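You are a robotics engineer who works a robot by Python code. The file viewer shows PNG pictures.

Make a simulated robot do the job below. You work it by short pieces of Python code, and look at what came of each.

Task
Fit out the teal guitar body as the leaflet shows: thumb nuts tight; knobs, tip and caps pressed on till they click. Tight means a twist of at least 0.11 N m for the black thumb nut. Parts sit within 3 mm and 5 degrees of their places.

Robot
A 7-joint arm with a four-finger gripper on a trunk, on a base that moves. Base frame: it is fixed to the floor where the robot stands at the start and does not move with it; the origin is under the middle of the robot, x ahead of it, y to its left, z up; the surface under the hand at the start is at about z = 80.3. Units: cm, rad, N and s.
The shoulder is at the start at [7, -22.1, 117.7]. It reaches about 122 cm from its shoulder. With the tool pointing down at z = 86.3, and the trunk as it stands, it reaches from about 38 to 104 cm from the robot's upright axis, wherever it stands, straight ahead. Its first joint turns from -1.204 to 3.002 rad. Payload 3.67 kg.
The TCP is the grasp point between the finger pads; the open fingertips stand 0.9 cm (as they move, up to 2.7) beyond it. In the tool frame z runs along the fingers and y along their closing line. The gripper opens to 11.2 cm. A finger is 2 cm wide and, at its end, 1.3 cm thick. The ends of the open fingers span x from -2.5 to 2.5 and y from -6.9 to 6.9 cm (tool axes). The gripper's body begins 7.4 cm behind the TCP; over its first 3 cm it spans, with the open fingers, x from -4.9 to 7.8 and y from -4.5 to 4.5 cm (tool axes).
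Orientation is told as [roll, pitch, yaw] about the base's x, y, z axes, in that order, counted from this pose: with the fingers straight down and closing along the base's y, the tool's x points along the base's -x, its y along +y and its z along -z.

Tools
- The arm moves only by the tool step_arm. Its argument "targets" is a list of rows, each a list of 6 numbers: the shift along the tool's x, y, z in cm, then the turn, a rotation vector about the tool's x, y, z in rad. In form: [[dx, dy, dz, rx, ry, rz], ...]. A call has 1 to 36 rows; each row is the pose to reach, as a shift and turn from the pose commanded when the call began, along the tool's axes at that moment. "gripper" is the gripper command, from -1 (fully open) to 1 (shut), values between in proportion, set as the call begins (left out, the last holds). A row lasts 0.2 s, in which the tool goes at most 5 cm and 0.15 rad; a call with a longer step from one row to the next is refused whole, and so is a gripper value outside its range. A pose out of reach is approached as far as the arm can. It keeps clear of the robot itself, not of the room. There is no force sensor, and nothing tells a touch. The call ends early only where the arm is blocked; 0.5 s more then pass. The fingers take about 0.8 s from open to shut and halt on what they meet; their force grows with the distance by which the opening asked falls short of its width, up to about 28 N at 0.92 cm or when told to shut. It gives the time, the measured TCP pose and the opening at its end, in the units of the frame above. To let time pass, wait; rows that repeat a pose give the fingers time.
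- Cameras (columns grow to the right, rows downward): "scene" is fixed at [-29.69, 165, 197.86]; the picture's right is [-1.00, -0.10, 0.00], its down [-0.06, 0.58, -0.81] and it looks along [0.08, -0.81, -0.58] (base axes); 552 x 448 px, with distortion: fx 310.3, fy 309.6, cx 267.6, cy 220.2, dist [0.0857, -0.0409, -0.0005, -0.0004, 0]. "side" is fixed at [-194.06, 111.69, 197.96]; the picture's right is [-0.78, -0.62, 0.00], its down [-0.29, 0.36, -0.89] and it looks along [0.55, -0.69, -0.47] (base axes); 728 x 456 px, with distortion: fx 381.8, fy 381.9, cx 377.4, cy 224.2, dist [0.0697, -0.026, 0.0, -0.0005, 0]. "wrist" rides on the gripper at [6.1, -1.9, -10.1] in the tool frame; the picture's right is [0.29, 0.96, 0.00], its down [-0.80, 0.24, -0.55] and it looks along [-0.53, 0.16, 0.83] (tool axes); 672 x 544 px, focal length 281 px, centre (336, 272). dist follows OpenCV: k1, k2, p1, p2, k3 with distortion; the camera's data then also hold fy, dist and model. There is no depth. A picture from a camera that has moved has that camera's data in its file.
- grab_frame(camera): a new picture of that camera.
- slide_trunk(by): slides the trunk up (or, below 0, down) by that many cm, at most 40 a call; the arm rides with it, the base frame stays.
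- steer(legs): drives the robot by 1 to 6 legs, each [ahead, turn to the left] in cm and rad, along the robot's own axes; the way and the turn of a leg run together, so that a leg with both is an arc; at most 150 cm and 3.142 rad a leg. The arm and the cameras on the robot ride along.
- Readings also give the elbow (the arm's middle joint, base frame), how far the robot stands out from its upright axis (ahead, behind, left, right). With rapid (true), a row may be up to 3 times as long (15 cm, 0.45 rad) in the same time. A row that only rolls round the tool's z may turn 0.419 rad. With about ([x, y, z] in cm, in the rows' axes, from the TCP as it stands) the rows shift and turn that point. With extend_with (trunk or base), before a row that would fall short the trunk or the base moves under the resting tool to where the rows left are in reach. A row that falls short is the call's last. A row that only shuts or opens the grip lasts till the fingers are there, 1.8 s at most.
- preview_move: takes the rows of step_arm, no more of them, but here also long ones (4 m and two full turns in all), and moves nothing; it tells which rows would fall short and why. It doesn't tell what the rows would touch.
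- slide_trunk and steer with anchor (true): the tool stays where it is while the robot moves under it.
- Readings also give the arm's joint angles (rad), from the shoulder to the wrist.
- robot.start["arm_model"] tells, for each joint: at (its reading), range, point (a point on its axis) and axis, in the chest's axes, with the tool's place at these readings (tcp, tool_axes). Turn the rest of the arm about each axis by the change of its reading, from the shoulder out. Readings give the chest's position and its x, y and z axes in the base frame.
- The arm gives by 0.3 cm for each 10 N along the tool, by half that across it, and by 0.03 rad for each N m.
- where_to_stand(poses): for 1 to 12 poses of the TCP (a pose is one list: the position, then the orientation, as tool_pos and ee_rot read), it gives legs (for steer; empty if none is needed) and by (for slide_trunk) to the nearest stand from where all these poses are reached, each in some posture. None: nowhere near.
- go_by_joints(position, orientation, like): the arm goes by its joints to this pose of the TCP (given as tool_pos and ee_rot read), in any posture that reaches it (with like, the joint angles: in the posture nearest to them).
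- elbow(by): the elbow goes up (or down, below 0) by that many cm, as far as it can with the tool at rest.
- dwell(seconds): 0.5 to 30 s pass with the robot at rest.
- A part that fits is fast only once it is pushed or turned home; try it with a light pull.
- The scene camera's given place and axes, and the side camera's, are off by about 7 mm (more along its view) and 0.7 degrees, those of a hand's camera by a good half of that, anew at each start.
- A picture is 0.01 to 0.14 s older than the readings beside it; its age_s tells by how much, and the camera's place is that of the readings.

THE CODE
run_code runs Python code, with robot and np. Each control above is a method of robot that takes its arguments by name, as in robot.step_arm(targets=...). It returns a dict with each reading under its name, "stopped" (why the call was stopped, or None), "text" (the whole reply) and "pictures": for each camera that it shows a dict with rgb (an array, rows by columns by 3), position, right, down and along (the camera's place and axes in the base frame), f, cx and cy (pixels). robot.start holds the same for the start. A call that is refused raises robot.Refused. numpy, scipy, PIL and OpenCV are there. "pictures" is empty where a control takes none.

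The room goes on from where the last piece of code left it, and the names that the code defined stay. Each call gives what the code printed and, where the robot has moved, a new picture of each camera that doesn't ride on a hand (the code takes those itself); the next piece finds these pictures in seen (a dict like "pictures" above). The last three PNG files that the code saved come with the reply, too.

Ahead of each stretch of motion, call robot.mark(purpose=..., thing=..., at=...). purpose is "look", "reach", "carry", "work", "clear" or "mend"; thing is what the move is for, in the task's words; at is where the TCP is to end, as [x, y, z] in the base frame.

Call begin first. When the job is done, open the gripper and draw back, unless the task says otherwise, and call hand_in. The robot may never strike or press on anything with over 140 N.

Request:
begin()

```text
The code runs in /workdir/runs/start0.
time_s: 0.0
tool_pos: [37.07, 36.74, 110.08]
ee_rot: [0.001, -0.001, -0.004]
width: 11.22
joint angles: [1.995, -0.199, 1.587, 1.805, 1.962, 1.412, -1.166]
elbow: [52.78, -8.26, 138.53]
trunk travel left (down, up): [-62.5, 21.5]
robot x, y, heading: [-0.15, 0.25, 0.005]
stands out: [62.1, 28.0, 44.7, 30.0]
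chest position: [-0.05, -0.06, 117.8]
chest axes: [[1.0, 0.0, -0.0002], [0.0, 1.0, 0.0], [0.0002, 0.0, 1.0]]
at 0 s; pictures: scene, side
```

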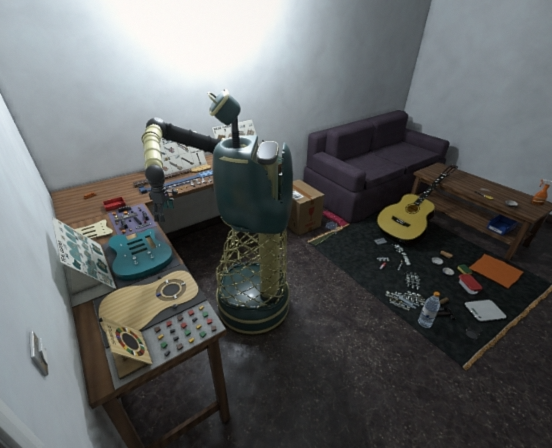

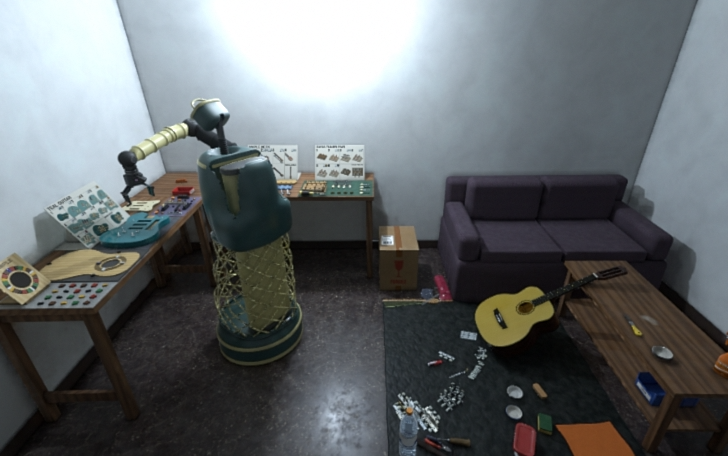

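```python
from PIL import Image
import cv2, json
print(robot.start.keys())
print({k:v for k,v in robot.start.items() if k not in('pictures',)})
r=robot.grab_frame(camera='wrist')
print(r.keys())
p=r['pictures']['wrist']
print({k:v for k,v in p.items() if k!='rgb'})
def save(a,name,scale=1,box=None):
    if box is not None:
        a=a[box[1]:box[3],box[0]:box[2]]
    a=cv2.resize(np.ascontiguousarray(a),None,fx=scale,fy=scale,interpolation=cv2.INTER_CUBIC)
    Image.fromarray(a).save(name)
save(p['rgb'],'w0.png',2)
W0=p
save(robot.start['pictures']['scene']['rgb'],'s0.png',5,(30,160,250,400))
save(robot.start['pictures']['side']['rgb'],'d0.png',5,(0,150,240,330))
```

```text
dict_keys(['stopped', 'text', 'time_s', 'tool_pos', 'ee_rot', 'width', 'joint angles', 'elbow', 'trunk travel left (down, up)', 'robot x, y, heading', 'stands out', 'chest position', 'chest axes', 'pictures', 'arm_model'])
{'stopped': None, 'text': 'time_s: 0.0\ntool_pos: [37.07, 36.74, 110.08]\nee_rot: [0.001, -0.001, -0.004]\nwidth: 11.22\njoint angles: [1.995, -0.199, 1.587, 1.805, 1.962, 1.412, -1.166]\nelbow: [52.78, -8.26, 138.53]\ntrunk travel left (down, up): [-62.5, 21.5]\nrobot x, y, heading: [-0.15, 0.25, 0.005]\nstands out: [62.1, 28.0, 44.7, 30.0]\nchest position: [-0.05, -0.06, 117.8]\nchest axes: [[1.0, 0.0, -0.0002], [0.0, 1.0, 0.0], [0.0002, 0.0, 1.0]]', 'time_s': 0.0, 'tool_pos': [37.07, 36.74, 110.08], 'ee_rot': [0.001, -0.001, -0.004], 'width': 11.22, 'joint angles': [1.995, -0.199, 1.587, 1.805, 1.962, 1.412, -1.166], 'elbow': [52.78, -8.26, 138.53], 'trunk travel left (down, up)': [-62.5, 21.5], 'robot x, y, heading': [-0.15, 0.25, 0.005], 'stands out': [62.1, 28.0, 44.7, 30.0], 'chest position': [-0.05, -0.06, 117.8], 'chest axes': [[1.0, 0.0, -0.0002], [0.0, 1.0, 0.0], [0.0002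, 0.0, 1.0]], 'arm_model': {'at': [1.99543, -0.19897, 1.5872, 1.80397, 1.96245, 1.41197, -1.16571], 'range': [[-1.15192, 2.96706], [-0.40143, 2.56563], [-2.56563, 2.56563], [0.03491, 2.51327], [-2.86234, 2.86234], [-2.00713, 2.00713], [-3.00197, 3.00197]], 'point': [[6.98, -13.62, 0.01], [6.98, -22.15, 0.01], [20.91, -19.06, 6.31], [52.74, -8.28, 20.77], [49.8, 7.19, 19.73], [37.13, 36.83, 14.57], [37.13, 36.83, 9.07]], 'axis': [[0.0, -1.0, 0.0], [0.4121, 0.0, -0.9111], [0.8932, 0.1977, 0.4039], [-0.4091, -0.0161, 0.9124], [-0.3882, 0.9079, -0.158], [-0.9194, -0.3933, -0.0007], [0.0007, 0.0004, -1.0]], 'slides': [False, False, False, False, False, False, False], 'tcp': [37.14, 36.84, -7.58], 'tool_axes': [[-1.0, 0.001, -0.0006], [0.001, 1.0, 0.0004], [0.0007, 0.0004, -1.0]]}}
dict_keys(['stopped', 'text', 'taken', 'pictures'])
{'position': array([ 30.93,  35.12, 120.25]), 'right': array([-2.860e-01,  9.583e-01, -6.000e-04]), 'down': array([0.7975, 0.2384, 0.5543]), 'along': array([ 0.5313,  0.1581, -0.8324]), 'f': 280.8, 'cx': 336.0, 'cy': 272.0, 'age_s': 0.049}
at 0 s; pictures: w0.png, s0.png, d0.png
```

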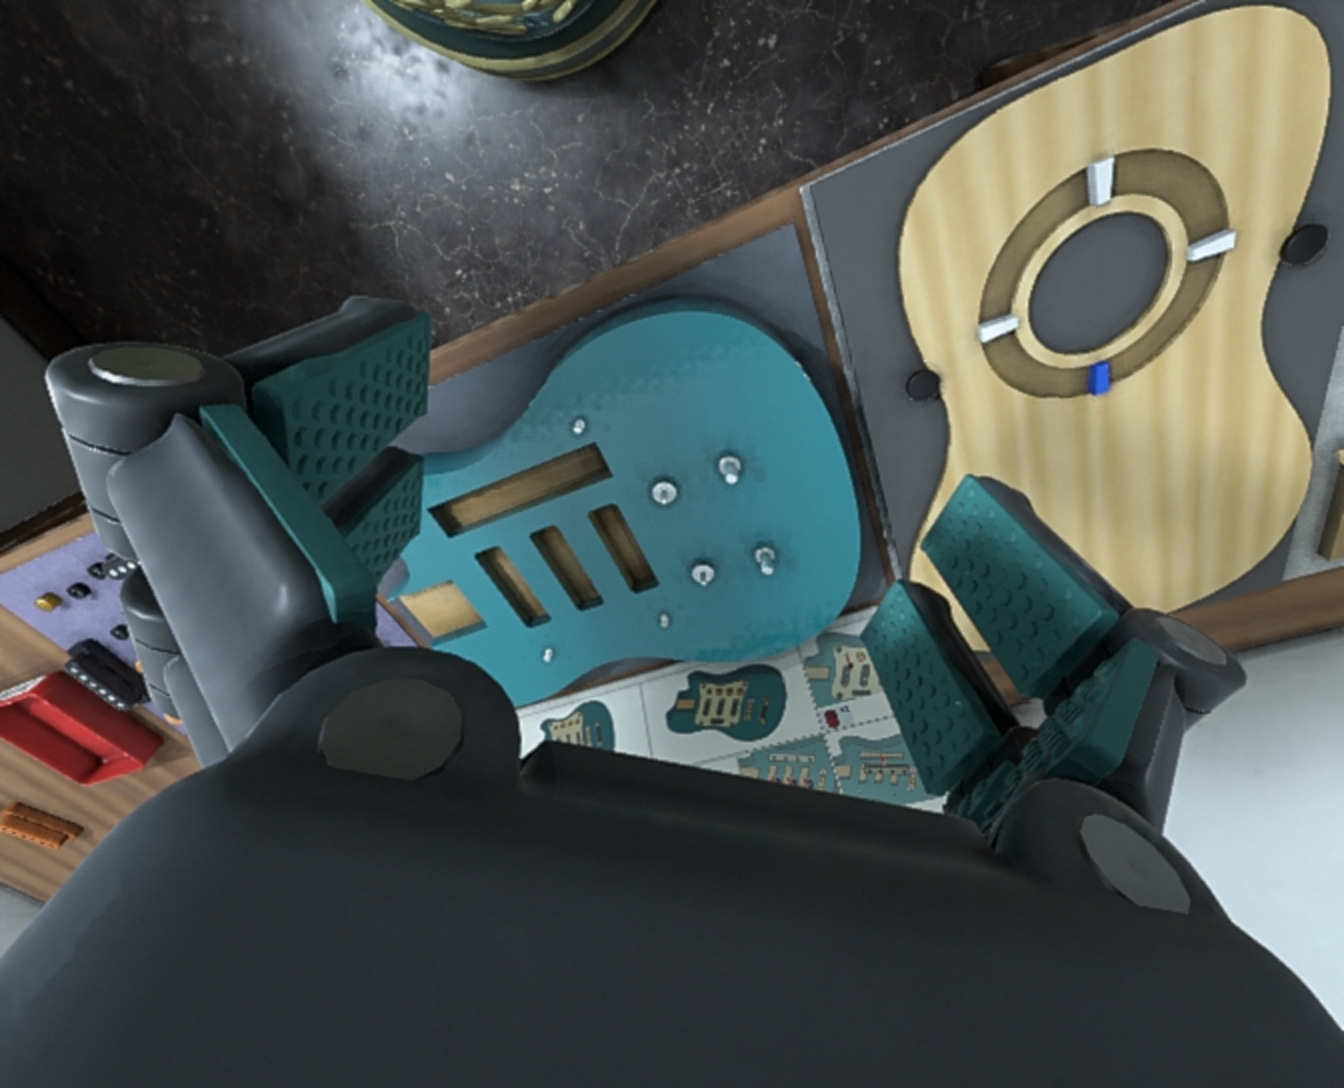

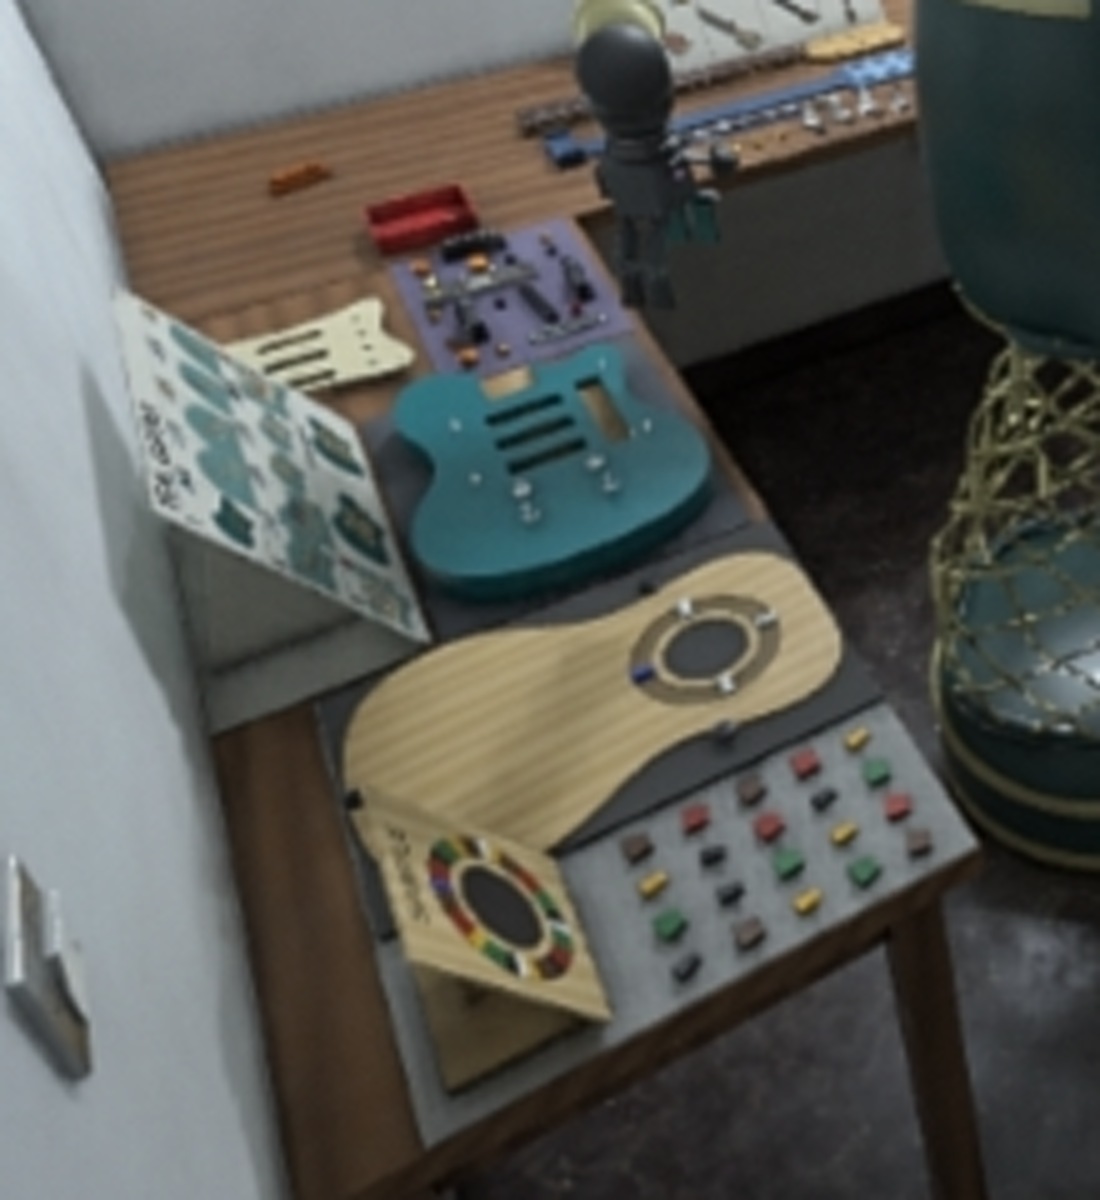

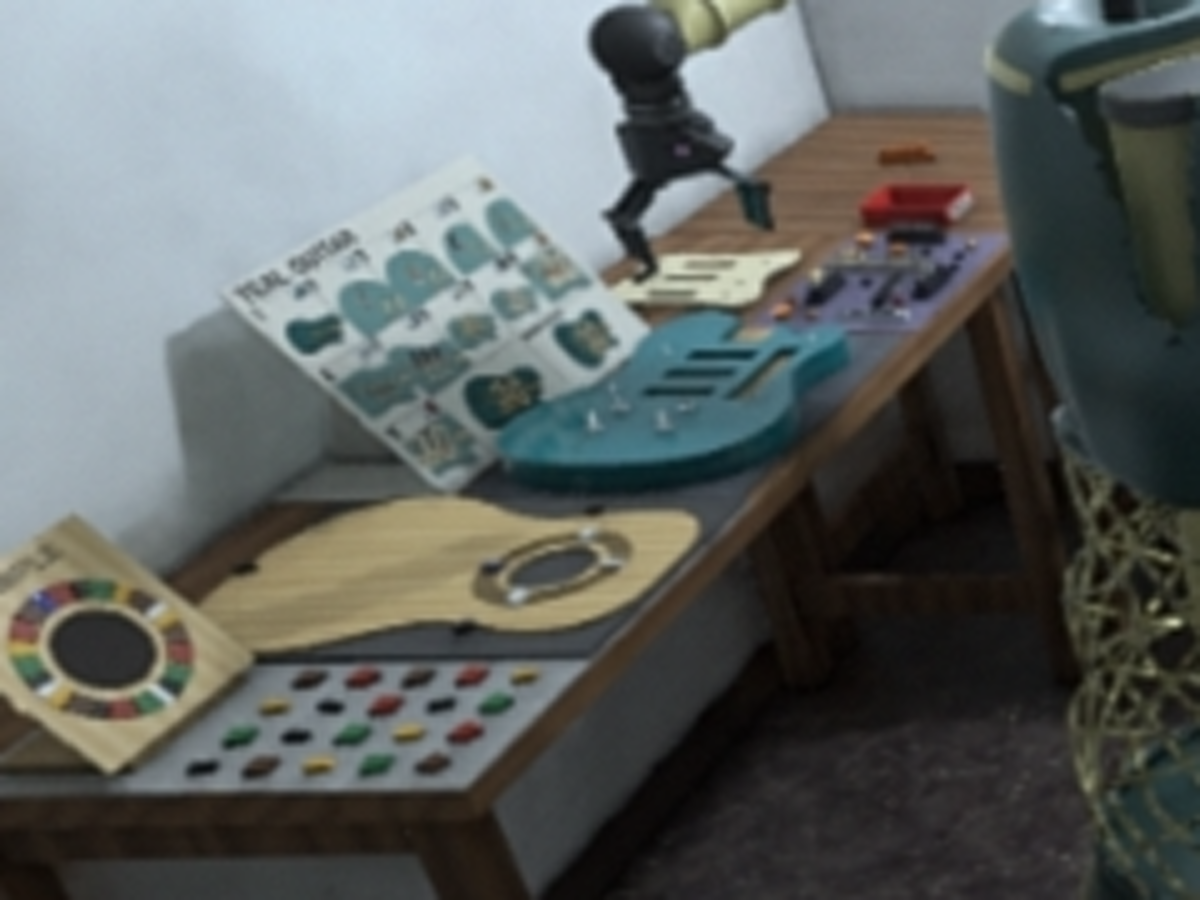

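```python
from scipy.spatial.transform import Rotation as Rot
from scipy.optimize import least_squares
np.set_printoptions(precision=3,suppress=True,linewidth=150)
S0=robot.start['pictures']['scene']; D0=robot.start['pictures']['side']
print({k:v for k,v in S0.items() if k!='rgb'})
print({k:v for k,v in D0.items() if k!='rgb'})
def Rc(c): return np.stack([c['right'],c['down'],c['along']],1)
def ray(c,uv):
    K=np.array([[c['f'],0,c['cx']],[0,c.get('fy',c['f']),c['cy']],[0,0,1.]])
    d=np.array(c.get('dist',[0,0,0,0,0]),float)
    n=cv2.undistortPoints(np.array(uv,float).reshape(-1,1,2),K,d).reshape(-1,2)
    v=np.c_[n,np.ones(len(n))]@Rc(c).T
    v/=np.linalg.norm(v,axis=1)[:,None]
    return v if np.ndim(uv)>1 else v[0]
def proj(c,P):
    P=np.array(P,float); q=(P.reshape(-1,3)-c['position'])@np.linalg.inv(Rc(c)).T
    x=q[:,0]/q[:,2]; y=q[:,1]/q[:,2]
    k1,k2,p1,p2,k3=c.get('dist',[0,0,0,0,0]); r2=x*x+y*y; f=1+k1*r2+k2*r2**2+k3*r2**3
    xd=x*f+2*p1*x*y+p2*(r2+2*x*x); yd=y*f+p1*(r2+2*y*y)+2*p2*x*y
    o=np.c_[c['f']*xd+c['cx'],c.get('fy',c['f'])*yd+c['cy']]
    return o if P.ndim>1 else o[0]
def onz(c,uv,z):
    v=ray(c,uv); t=(z-c['position'][2])/v[...,2]
    return c['position']+v*np.asarray(t)[...,None]
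def tri(obs):
    A=np.zeros((3,3));b=np.zeros(3)
    for c,uv in obs:
        v=ray(c,uv);M=np.eye(3)-np.outer(v,v);A+=M;b+=M@c['position']
    P=np.linalg.solve(A,b)
    return P,[np.round(proj(c,P)-uv,1) for c,uv in obs]
s=lambda x,y:(30+(x+.5)/5-.5,160+(y+.5)/5-.5)
d=lambda x,y:((x+.5)/5-.5,150+(y+.5)/5-.5)
print('leaf TL',tri([(S0,s(155,512)),(D0,d(222,292))]))
print('leaf TR',tri([(S0,s(115,287)),(D0,d(470,157))]))
print('leaf BL',tri([(S0,s(428,640)),(D0,d(447,492))]))
print('leaf BR',tri([(S0,s(352,425)),(D0,d(652,330))]))
print('post',tri([(S0,s(612,480)),(D0,d(663,422)),(W0,(730/2,470/2))]))
print('post',tri([(S0,s(530,510)),(D0,d(594,422)),(W0,(765/2,560/2))]))
for n,uv in dict(matA=(572,220),matB=(390,262),matC=(630,335),pg1=(378,300),pg2=(415,355),pg3=(228,345),tray=(425,230),tabcorner=(978,850),far=(105,165)).items():
    print(n,onz(S0,s(*uv),76))
for uv in [(803,188),(795,225),(432,385),(890,585)]:
    print(onz(W0,np.array(uv)/2,76))
```

```text
{'position': array([-29.69, 165.  , 197.86]), 'right': array([-0.995, -0.098,  0.   ]), 'down': array([-0.057,  0.577, -0.815]), 'along': array([ 0.08 , -0.811, -0.58 ]), 'f': 310.3, 'cx': 267.6, 'cy': 220.2, 'fy': 309.6, 'dist': array([ 0.086, -0.041, -0.001, -0.   ,  0.   ]), 'model': 'radial', 'age_s': 0.02}
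{'position': array([-194.06,  111.69,  197.96]), 'right': array([-0.781, -0.624,  0.   ]), 'down': array([-0.29 ,  0.363, -0.885]), 'along': array([ 0.553, -0.692, -0.465]), 'f': 381.8, 'cx': 377.4, 'cy': 224.2, 'fy': 381.9, 'dist': array([ 0.07 , -0.026,  0.   , -0.001,  0.   ]), 'model': 'radial', 'age_s': 0.027}
leaf TL (array([ 67.643,  73.401, 105.382]), [array([-0.2, -2.1]), array([-0.6,  1.6])])
leaf TR (array([ 92.888,  41.799, 105.146]), [array([-0.3, -1.9]), array([-0.3,  1.5])])
leaf BL (array([56.041, 64.18 , 80.262]), [array([-0.1, -1.5]), array([-0.6,  1.2])])
leaf BR (array([81.359, 32.619, 80.341]), [array([-0.2, -2.1]), array([-0.6,  1.8])])
post (array([45.924, 44.169, 84.347]), [array([-1.8, -1.4]), array([0.4, 1. ]), array([ 2.5, -4.4])])
post (array([52.436, 49.254, 84.296]), [array([-1.5, -1.7]), array([-0.2,  1. ]), array([ 1.3, -4.2])])
matA [ 77.846 -17.139  76.   ]
matB [97.654 -4.179 76.   ]
matC [58.894  9.031 76.   ]
pg1 [94.595  4.633 76.   ]
pg2 [83.856 15.731 76.   ]
pg3 [107.847  15.914  76.   ]
tray [ 96.995 -12.456  76.   ]
tabcorner [-2.322 81.079 76.   ]
far [151.671 -24.789  76.   ]
[29.399 43.736 76.   ]
[31.534 44.089 76.   ]
[50.066 20.852 76.   ]
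[57.659 65.703 76.   ]
at 0 s; pictures: none, as the robot has not moved
```

```python
R0=np.diag([-1.,1,-1])
def R_of(rpy): return Rot.from_euler('xyz',rpy).as_matrix()@R0
def rpy_of(R): return Rot.from_matrix(R@R0.T).as_euler('xyz')
st=robot.start
Rs=R_of(st['ee_rot']); 
print('cam in tool',Rs.T@(W0['position']-st['tool_pos']), Rs.T@Rc(W0))
CT=np.array([6.1,-1.9,-10.1]); CR=Rs.T@Rc(W0)
def camat(p,R):
    M=R@CR
    return dict(position=p+R@CT,right=M[:,0],down=M[:,1],along=M[:,2],f=280.8,cx=336.,cy=272.)
free=np.array([(0,0),(0,340),(230,340),(345,290),(435,310),(430,450),(380,600),(520,700),(540,740),(940,800),(860,635),(920,545),(970,470),(1130,600),(1344,640),(1344,0)],np.float32)/2
TL,TR,BL,BR=np.array([67.6,73.4,105.3]),np.array([92.9,41.8,105.2]),np.array([56,64.2,80.3]),np.array([81.4,32.6,80.3])
ex=(TR-TL)/np.linalg.norm(TR-TL); ey=(BL-TL)/np.linalg.norm(BL-TL); nL=np.cross(ey,ex); print(nL)
G=np.array([TL+(TR-TL)*a+(BL-TL)*b for a in np.linspace(0,1,9) for b in np.linspace(0.05,0.98,7)])
def cost(x,show=False):
    p=x[:3];R=R_of(x[3:]);c=camat(p,R)
    uv=proj(c,G);du=proj(c,G+.1*ex)-uv;dv=proj(c,G+.1*ey)-uv
    J=np.stack([du,dv],2)*10; sv=np.linalg.svd(J,compute_uv=False)[:,1]
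    dist=np.array([cv2.pointPolygonTest(free,(float(a),float(b)),True) for a,b in uv])
    pen=np.sum(np.maximum(0,5-dist)**2)*0.005
    tips=p+np.array([[a,b,1] for a in(-2.5,2.5) for b in(-7,7)])@R.T
    cl=((tips-TL)@nL).min()
    pen+=max(0,7-cl)**2+max(0,95-tips[:,2].min())**2+max(0,96-c['position'][2])**2
    if show: print(sv.min(),sv.mean(),dist.min(),cl,c['position'])
    return -0.5*sv.min()-0.5*sv.mean()+pen
from scipy.optimize import minimize
best=None
for pit in(-0.6,-0.9,-1.2):
  for yaw in (0.3,0.7):
    o=minimize(cost,[60,42,105,0,pit,yaw],method='Nelder-Mead',options=dict(maxiter=2500,initial_simplex=np.array([60,42,105,0,pit,yaw])+np.r_[np.zeros((1,6)),np.diag([4,4,4,.2,.2,.2])]))
    print(o.x,o.fun);cost(o.x,True)
```

```text
cam in tool [  6.123  -1.634 -10.178] [[ 0.29  -0.797 -0.53 ]
 [ 0.957  0.242  0.159]
 [ 0.001 -0.553  0.833]]
[-0.671 -0.539  0.51 ]
[ 71.694  39.382 116.615   0.237  -0.449   0.332] -7.974841853813242
7.652594213706141 8.357542180345007 2.744325389445415 18.57932972224426 [ 64.032  32.27  122.405]
[ 71.325  41.97  117.857   0.136  -0.43    0.356] -8.508722157573573
8.563091165183854 8.565856166070612 2.270617719124715 17.55814215234184 [ 63.45   35.572 124.173]
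[ 59.22   36.135 110.159   0.318  -0.856   0.221] -6.745211273158976
5.896377896975366 7.661101016661643 2.944748719103399 26.368287869297593 [ 49.77   28.933 111.448]
[ 60.36   36.913 112.512   0.271  -0.786   0.259] -6.924720457946403
6.2147541731608955 7.683196624182115 3.2279783223784904 26.09119506242442 [ 51.046  29.753 114.709]
[ 54.069  33.807 106.799   0.477  -1.025   0.094] -5.993481812349055
4.9598584702093556 7.0649526324685645 3.4935464583154228 29.896828023551425 [ 44.617  26.563 105.787]
[ 67.014  45.37  118.913  -0.094  -0.518   0.405] -7.5704159237679
7.0120808629629225 8.173476965476757 3.6581850051879883 18.265123285466576 [ 57.859  40.417 124.784]
at 0 s; pictures: none, as the robot has not moved
```

```python
from scipy.spatial.transform import Slerp
import pickle
class St: pass
Z=St(); Z.p=np.array([37.09,36.78,110.15]); Z.R=R_of([0,0,0]); Z.last=st; Z.g=-1
LOG=[]; PICS={}
def rows_for(path):
    return [list(Z.R.T@(p-Z.p))+list(Rot.from_matrix(Z.R.T@R).as_rotvec()) for p,R in path]
def plan(wps,v=4.0,w=0.12,ease=True,blend=0.0,nmin=2,start=None,wz=None):
    # wps: list of (p,R); returns rows on a smooth path with eased start and end
    p0,Rr0=start if start else (Z.p,Z.R)
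    P=[np.array(p0,float)]+[np.array(p,float) for p,_ in wps]; Rl=[Rr0]+[R for _,R in wps]
    L=[0]
    for i in range(1,len(P)):
        rv=Rot.from_matrix(Rl[i-1].T@Rl[i]).as_rotvec()
        L.append(L[-1]+max(np.linalg.norm(P[i]-P[i-1])/v,np.linalg.norm(rv)/w,1e-3))
    L=np.array(L);T=L[-1]
    sl=Slerp(L,Rot.from_matrix(np.array(Rl)));P=np.array(P)
    def pos(t): return np.array([np.interp(t,L,P[:,k]) for k in range(3)])
    n=max(nmin,int(np.ceil(T+(1.5 if ease else 0))))
    if ease and n>=3:
        sp=np.minimum(1,np.minimum((np.arange(n)+1)/2.,(n-np.arange(n))/2.5))
        while sp.sum()<T:
            n+=1; sp=np.minimum(1,np.minimum((np.arange(n)+1)/2.,(n-np.arange(n))/2.5))
    else: sp=np.ones(n)
    ts=np.cumsum(sp)/sp.sum()*T
    out=[]
    for t in ts:
        t=min(t,T);b=min(blend,t,T-t)
        p=np.mean([pos(t+u*b) for u in np.linspace(-1,1,9)],0) if b>0 else pos(t)
        out.append((p,sl(t).as_matrix()))
    return out
def report(r):
    p=np.array(r['tool_pos']);R=R_of(r['ee_rot'])
    print('t',r['time_s'],'pos',p,'rot',r['ee_rot'],'w',r['width'],'| err',p-Z.p,Rot.from_matrix(R@Z.R.T).as_rotvec(),'stopped',r['stopped'])
def run(path,g=None,quiet=False,**kw):
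    for i in range(0,len(path),36):
        ch=path[i:i+36]
        a=dict(targets=[[float(x) for x in row] for row in rows_for(ch)],**kw)
        if g is not None: a['gripper']=float(g); Z.g=g
        r=robot.step_arm(**a)
        Z.p,Z.R=np.array(ch[-1][0]),ch[-1][1]; Z.last=r
        LOG.append(dict(p=Z.p.copy(),R=Z.R.copy(),r={k:v for k,v in r.items() if k!='pictures'}))
        if not quiet or r['stopped']: report(r)
        if r['stopped']: print(r['text']); break
    return r
def prev(path):
    step=max(1,int(np.ceil(len(path)/36)))
    r=robot.preview_move(targets=[[float(x) for x in row] for row in rows_for(path[::-1][::step][::-1])]); print(r['text'])
def snap(name,n=1,scale=2):
    ims=[]
    for i in range(n):
        c=robot.grab_frame(camera='wrist')['pictures']['wrist']; ims.append(c['rgb'].astype(np.float32))
    c=dict(c); c['rgb']=np.clip(np.mean(ims,0)+.5,0,255).astype(np.uint8); c['f32']=np.mean(ims,0)
    c['cmd']=(Z.p.copy(),Z.R.copy()); c['read']={k:v for k,v in Z.last.items() if k not in('pictures','arm_model')}
    PICS[name]=c
    if scale: save(c['rgb'],name+'.png',scale)
    return c
W0=snap('w0',6,0)
pL=np.array([71.0,42.0,117.5]);RL=R_of([0.136,-0.43,0.356])
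path=plan([(pL,RL)]); print(len(path)); prev(path)
```

```text
11
every row is in reach
at 0 s; pictures: scene, side
```

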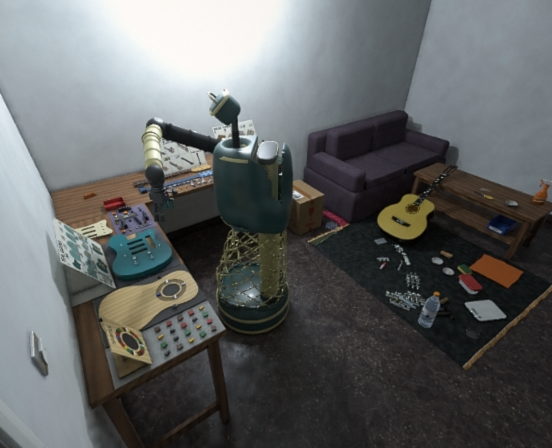

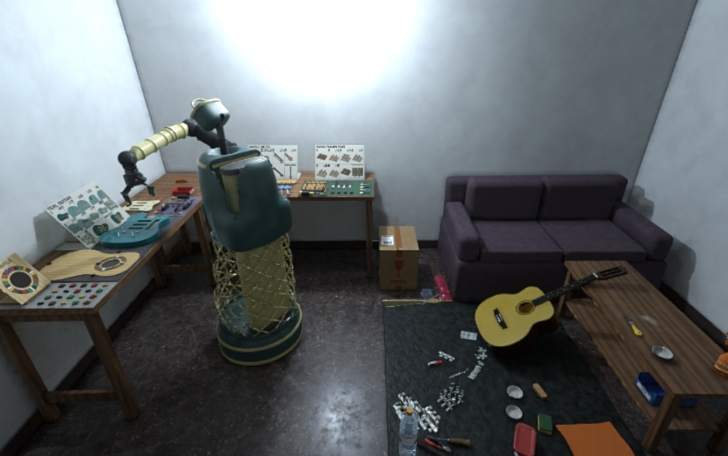

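```python
robot.mark(purpose='look',thing='leaflet',at=list(map(float,pL)))
r=run(path); print(r['text'])
c=snap('leaf1',8)
def rect(c,O,ex,ey,w,h,s,interp=cv2.INTER_CUBIC):
    X,Y=np.meshgrid(np.arange(int(w*s))/s,np.arange(int(h*s))/s)
    P=O+X[...,None]*ex+Y[...,None]*ey
    uv=proj(c,P.reshape(-1,3)).reshape(X.shape+(2,)).astype(np.float32)
    return cv2.remap(c.get('f32',c['rgb']).astype(np.float32),uv[...,0],uv[...,1],interp)
def u8(a,gain=1,gam=1): return np.clip(255*(np.clip(a*gain/255,0,1))**gam,0,255).astype(np.uint8)
im=rect(c,TL-2*ex-2*ey,ex,ey,45,34,36,cv2.INTER_LANCZOS4)
Image.fromarray(u8(im)).save('leafr.png')
```

```text
t 2.7 pos [ 71.04  42.01 117.6 ] rot [0.136, -0.423, 0.357] w 11.22 | err [0.04 0.01 0.1 ] [-0.002  0.007  0.001] stopped None
time_s: 2.7
tool_pos: [71.04, 42.01, 117.6]
ee_rot: [0.136, -0.423, 0.357]
width: 11.22
joint angles: [1.941, -0.14, 1.532, 1.319, 1.627, 1.265, -2.025]
elbow: [54.37, -11.53, 136.05]
joints allow a turn about the tool's z of: [5.061, -0.873]
trunk travel left (down, up): [-62.5, 21.5]
robot x, y, heading: [-0.15, 0.25, 0.005]
stands out: [76.2, 28.0, 49.2, 30.0]
chest position: [-0.06, -0.06, 117.8]
chest axes: [[1.0, 0.0, -0.0001], [0.0, 1.0, 0.0], [0.0001, 0.0, 1.0]]
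at 3 s; pictures: scene, side, leaf1.png, leafr.png
```

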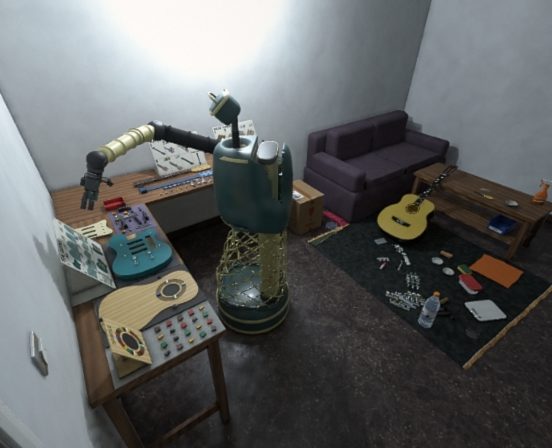

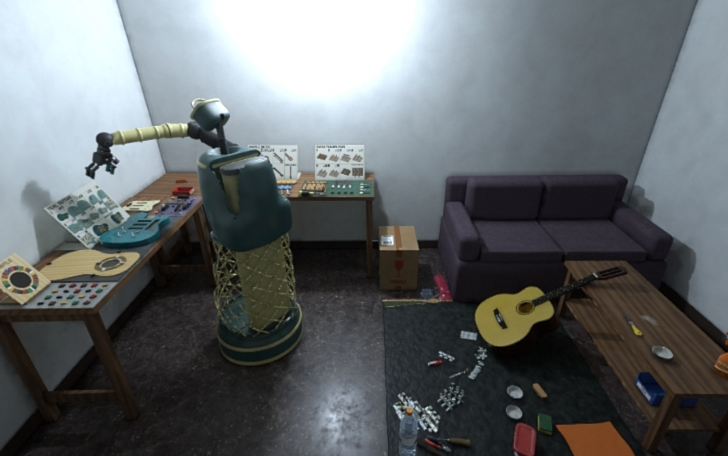

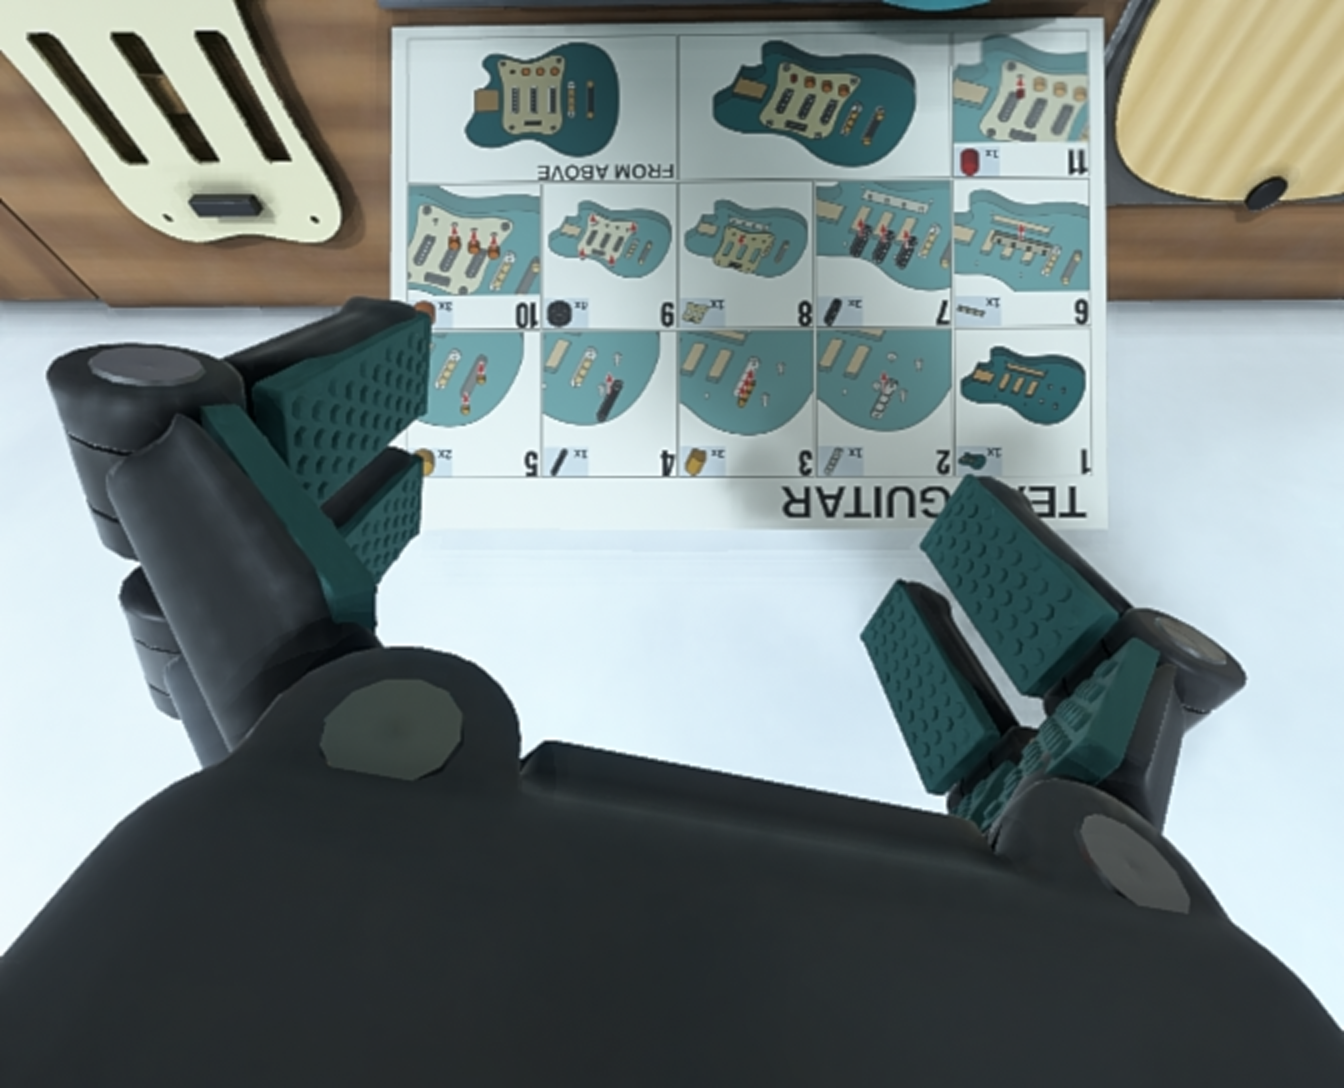

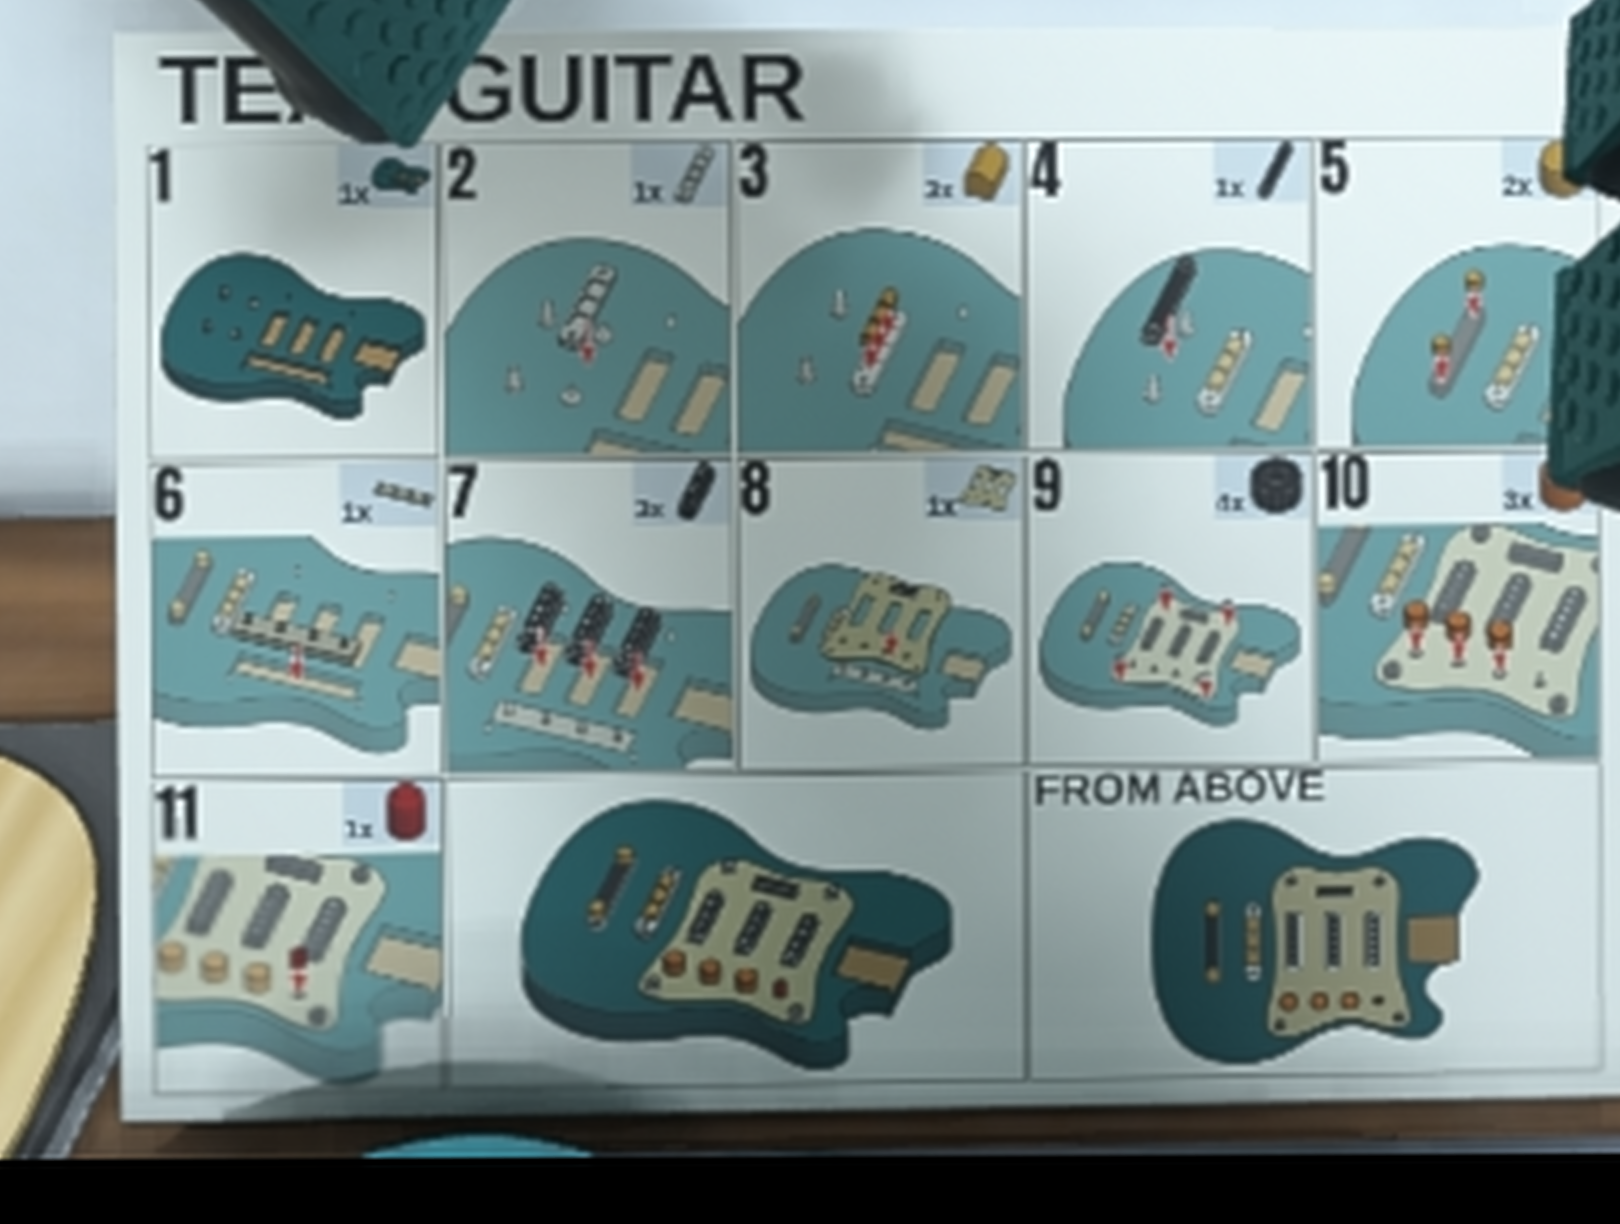

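```python
c=snap('leaf1',24,0)
a=c['f32'][::-1,::-1]
def up(a,box,s,sharp=0.8):
    b=a[box[1]:box[3],box[0]:box[2]].astype(np.float32)
    b=b+sharp*(b-cv2.GaussianBlur(b,(0,0),0.9))
    return u8(cv2.resize(b,None,fx=s,fy=s,interpolation=cv2.INTER_LANCZOS4),1.1)
Image.fromarray(up(a,(190,300,335,385),11)).save('a.png')
Image.fromarray(up(a,(325,300,470,455),9)).save('b.png')
Image.fromarray(up(a,(120,378,335,455),8)).save('c.png')
```

```text
at 3 s; pictures: a.png, b.png, c.png
```

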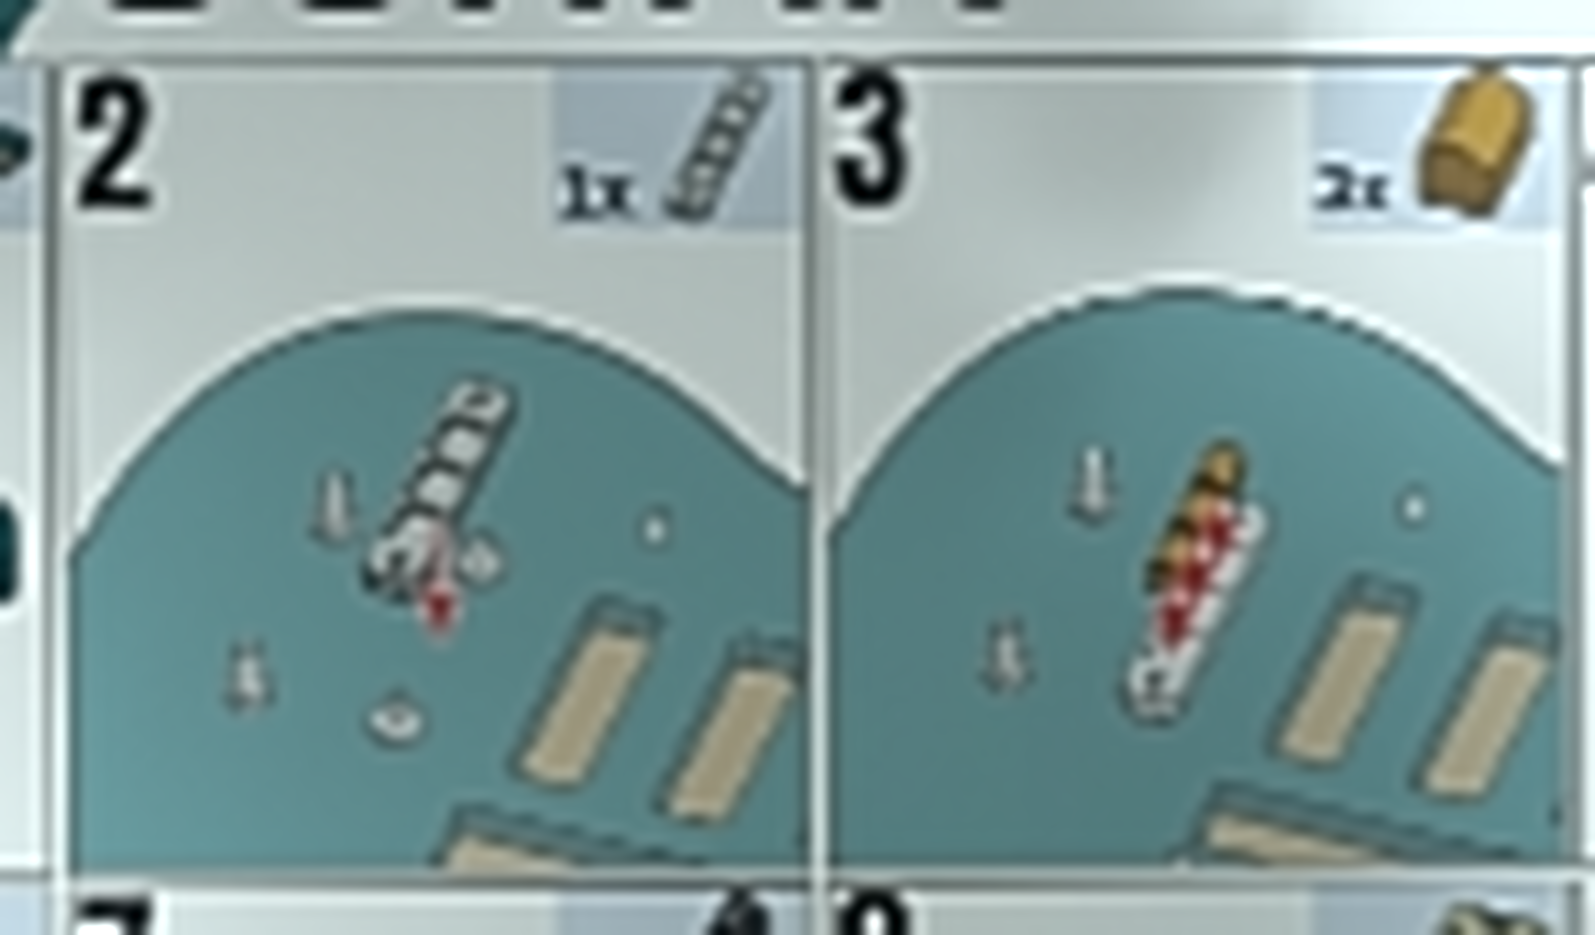

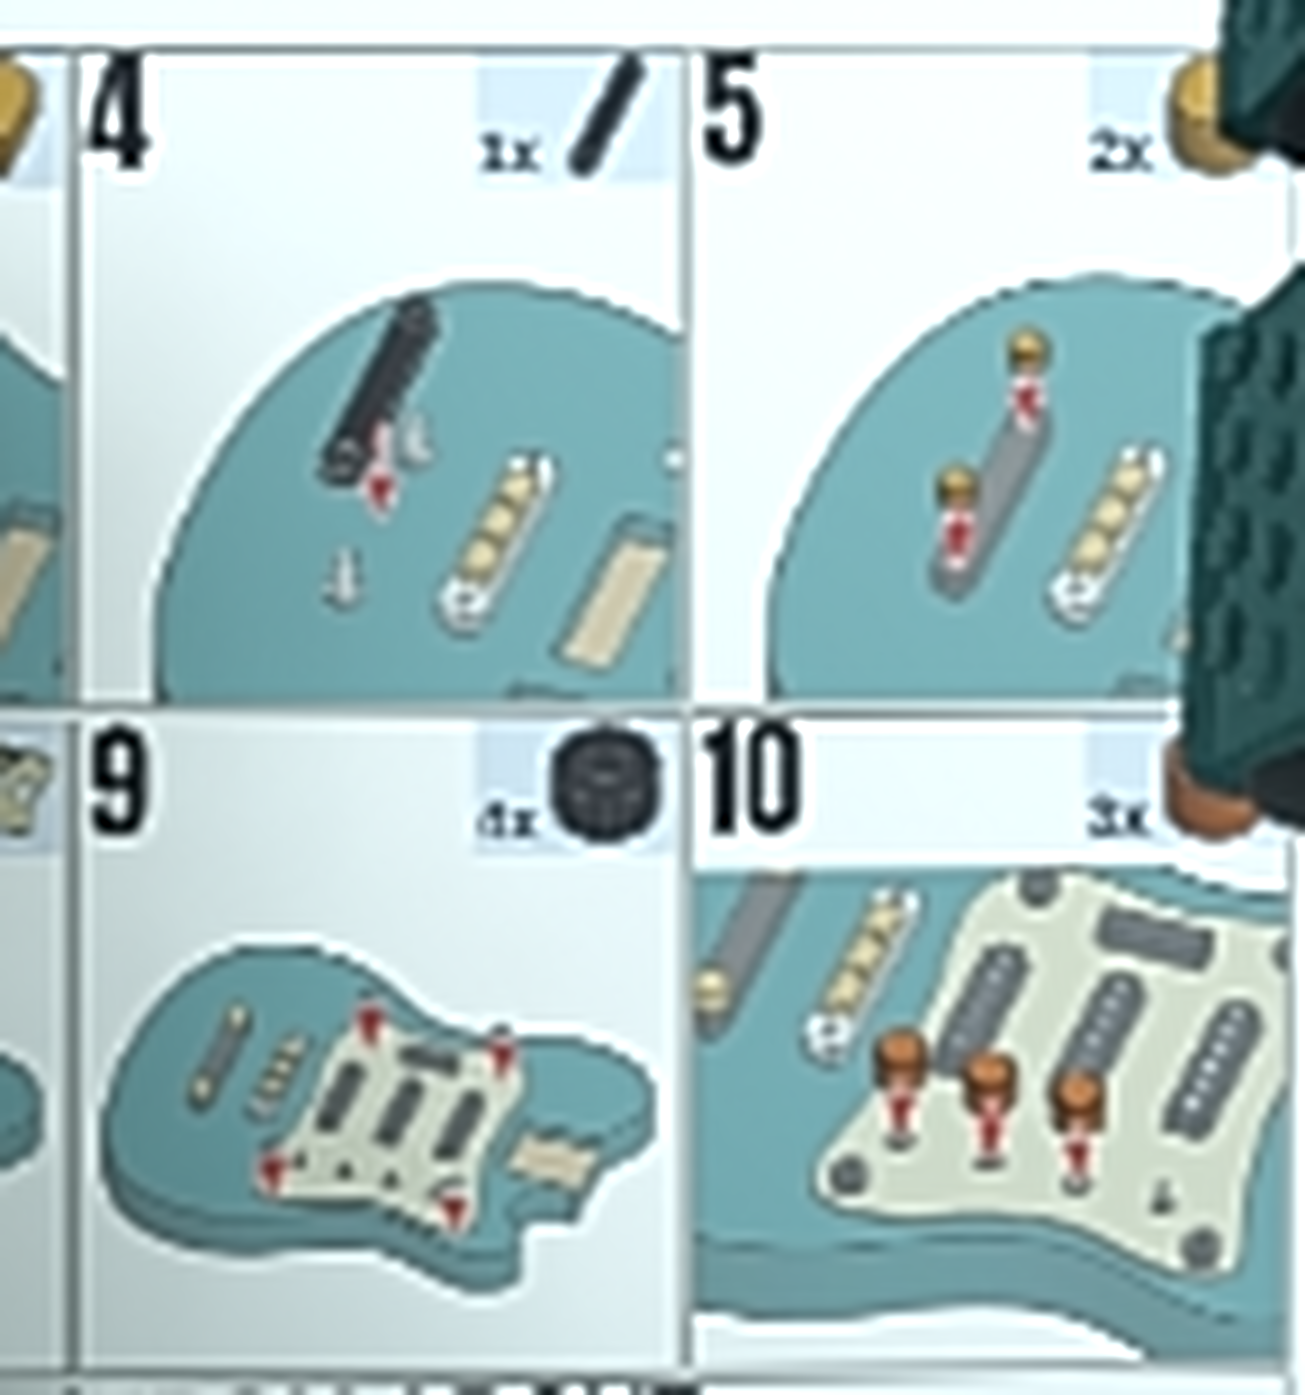

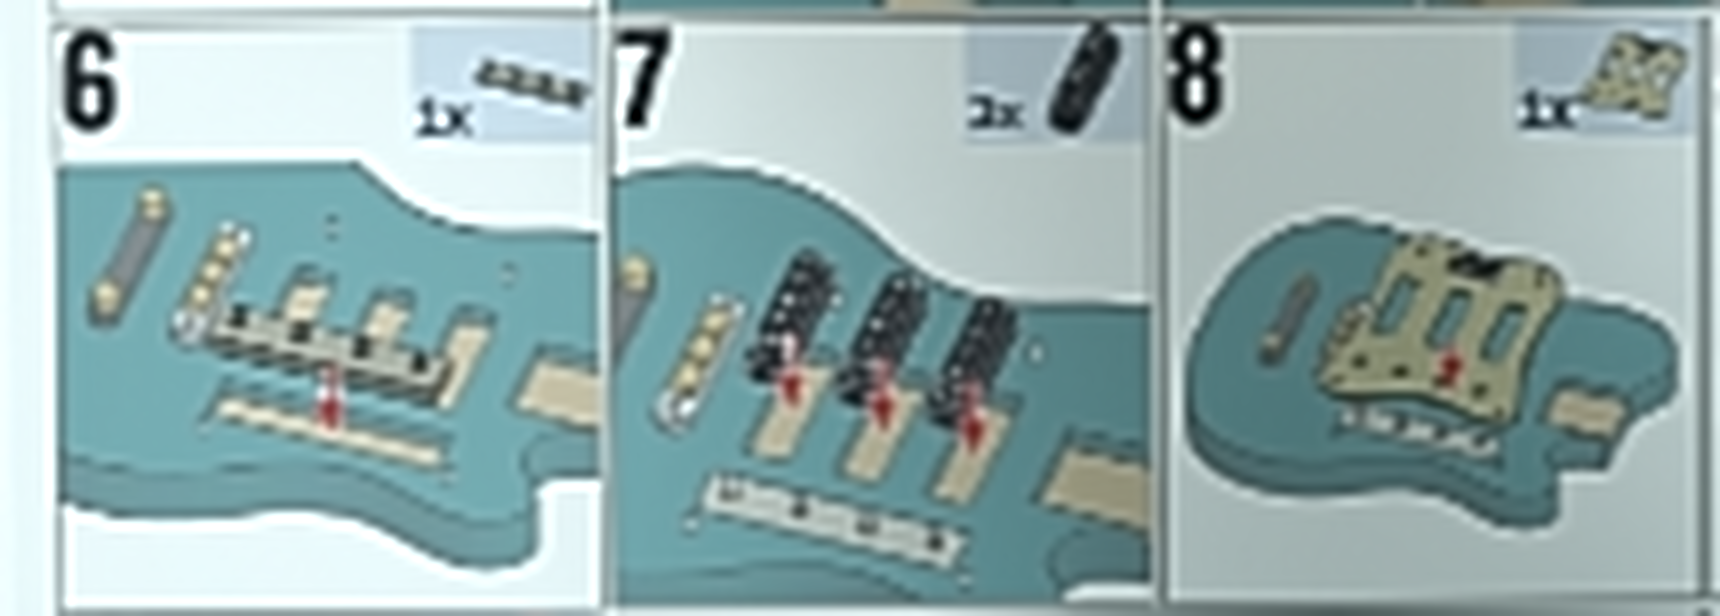

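```python
for n,uv in dict(matA=(572,220),matB=(390,262),matC=(630,335),matD=(435,385),pg1=(378,300),pg2=(415,355),pg3=(228,345),tray=(425,230),bridge1=(530,338),bridge2=(603,318)).items():
    print(n,onz(S0,s(*uv),80.5))
# table frame: U along the table edge (toward the neck end), V away from the robot
th=np.arctan2(*(onz(W0,np.array([795,225])/2,80.5)-onz(W0,np.array([432,385])/2,80.5))[[1,0]])-np.pi/2
print(th)
def ortho(c,z,x0,x1,y0,y1,s,O=None,th=0.,interp=cv2.INTER_CUBIC):
    # picture: right = U, up = V
    V=np.array([np.cos(th),np.sin(th),0]);U=np.array([np.sin(th),-np.cos(th),0])
    O=np.zeros(3) if O is None else np.array([O[0],O[1],0])
    return rect(c,O+U*x0+V*y1+[0,0,z],U,-V,x1-x0,y1-y0,s,interp)
Sx=dict(S0);ims=[robot.grab_frame(camera='scene')['pictures']['scene']['rgb'] for i in range(16)];Sx['f32']=np.mean(ims,0)
Dx=dict(D0);ims=[robot.grab_frame(camera='side')['pictures']['side']['rgb'] for i in range(16)];Dx['f32']=np.mean(ims,0)
Image.fromarray(u8(ortho(Sx,81,-20,70,40,110,16,th=th),1.3)).save('a.png')
Image.fromarray(u8(ortho(W0,84,-20,70,40,110,16,th=th),1.3)).save('b.png')
print(PICS['leaf1']['position'],R_of(Z.last['ee_rot']).T@(PICS['leaf1']['position']-Z.last['tool_pos']))
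```

```text
matA [ 73.875 -10.413  80.5  ]
matB [92.951  2.068 80.5  ]
matC [55.622 14.79  80.5  ]
matD [74.422 26.674 80.5  ]
pg1 [90.005 10.555 80.5  ]
pg2 [79.663 21.243 80.5  ]
pg3 [102.768  21.42   80.5  ]
tray [92.317 -5.903 80.5  ]
bridge1 [67.541 16.575 80.5  ]
bridge2 [60.382 11.605 80.5  ]
0.673219924946098
[ 63.09  35.51 124.05] [  6.216  -1.943 -10.23 ]
at 3 s; pictures: a.png, b.png
```

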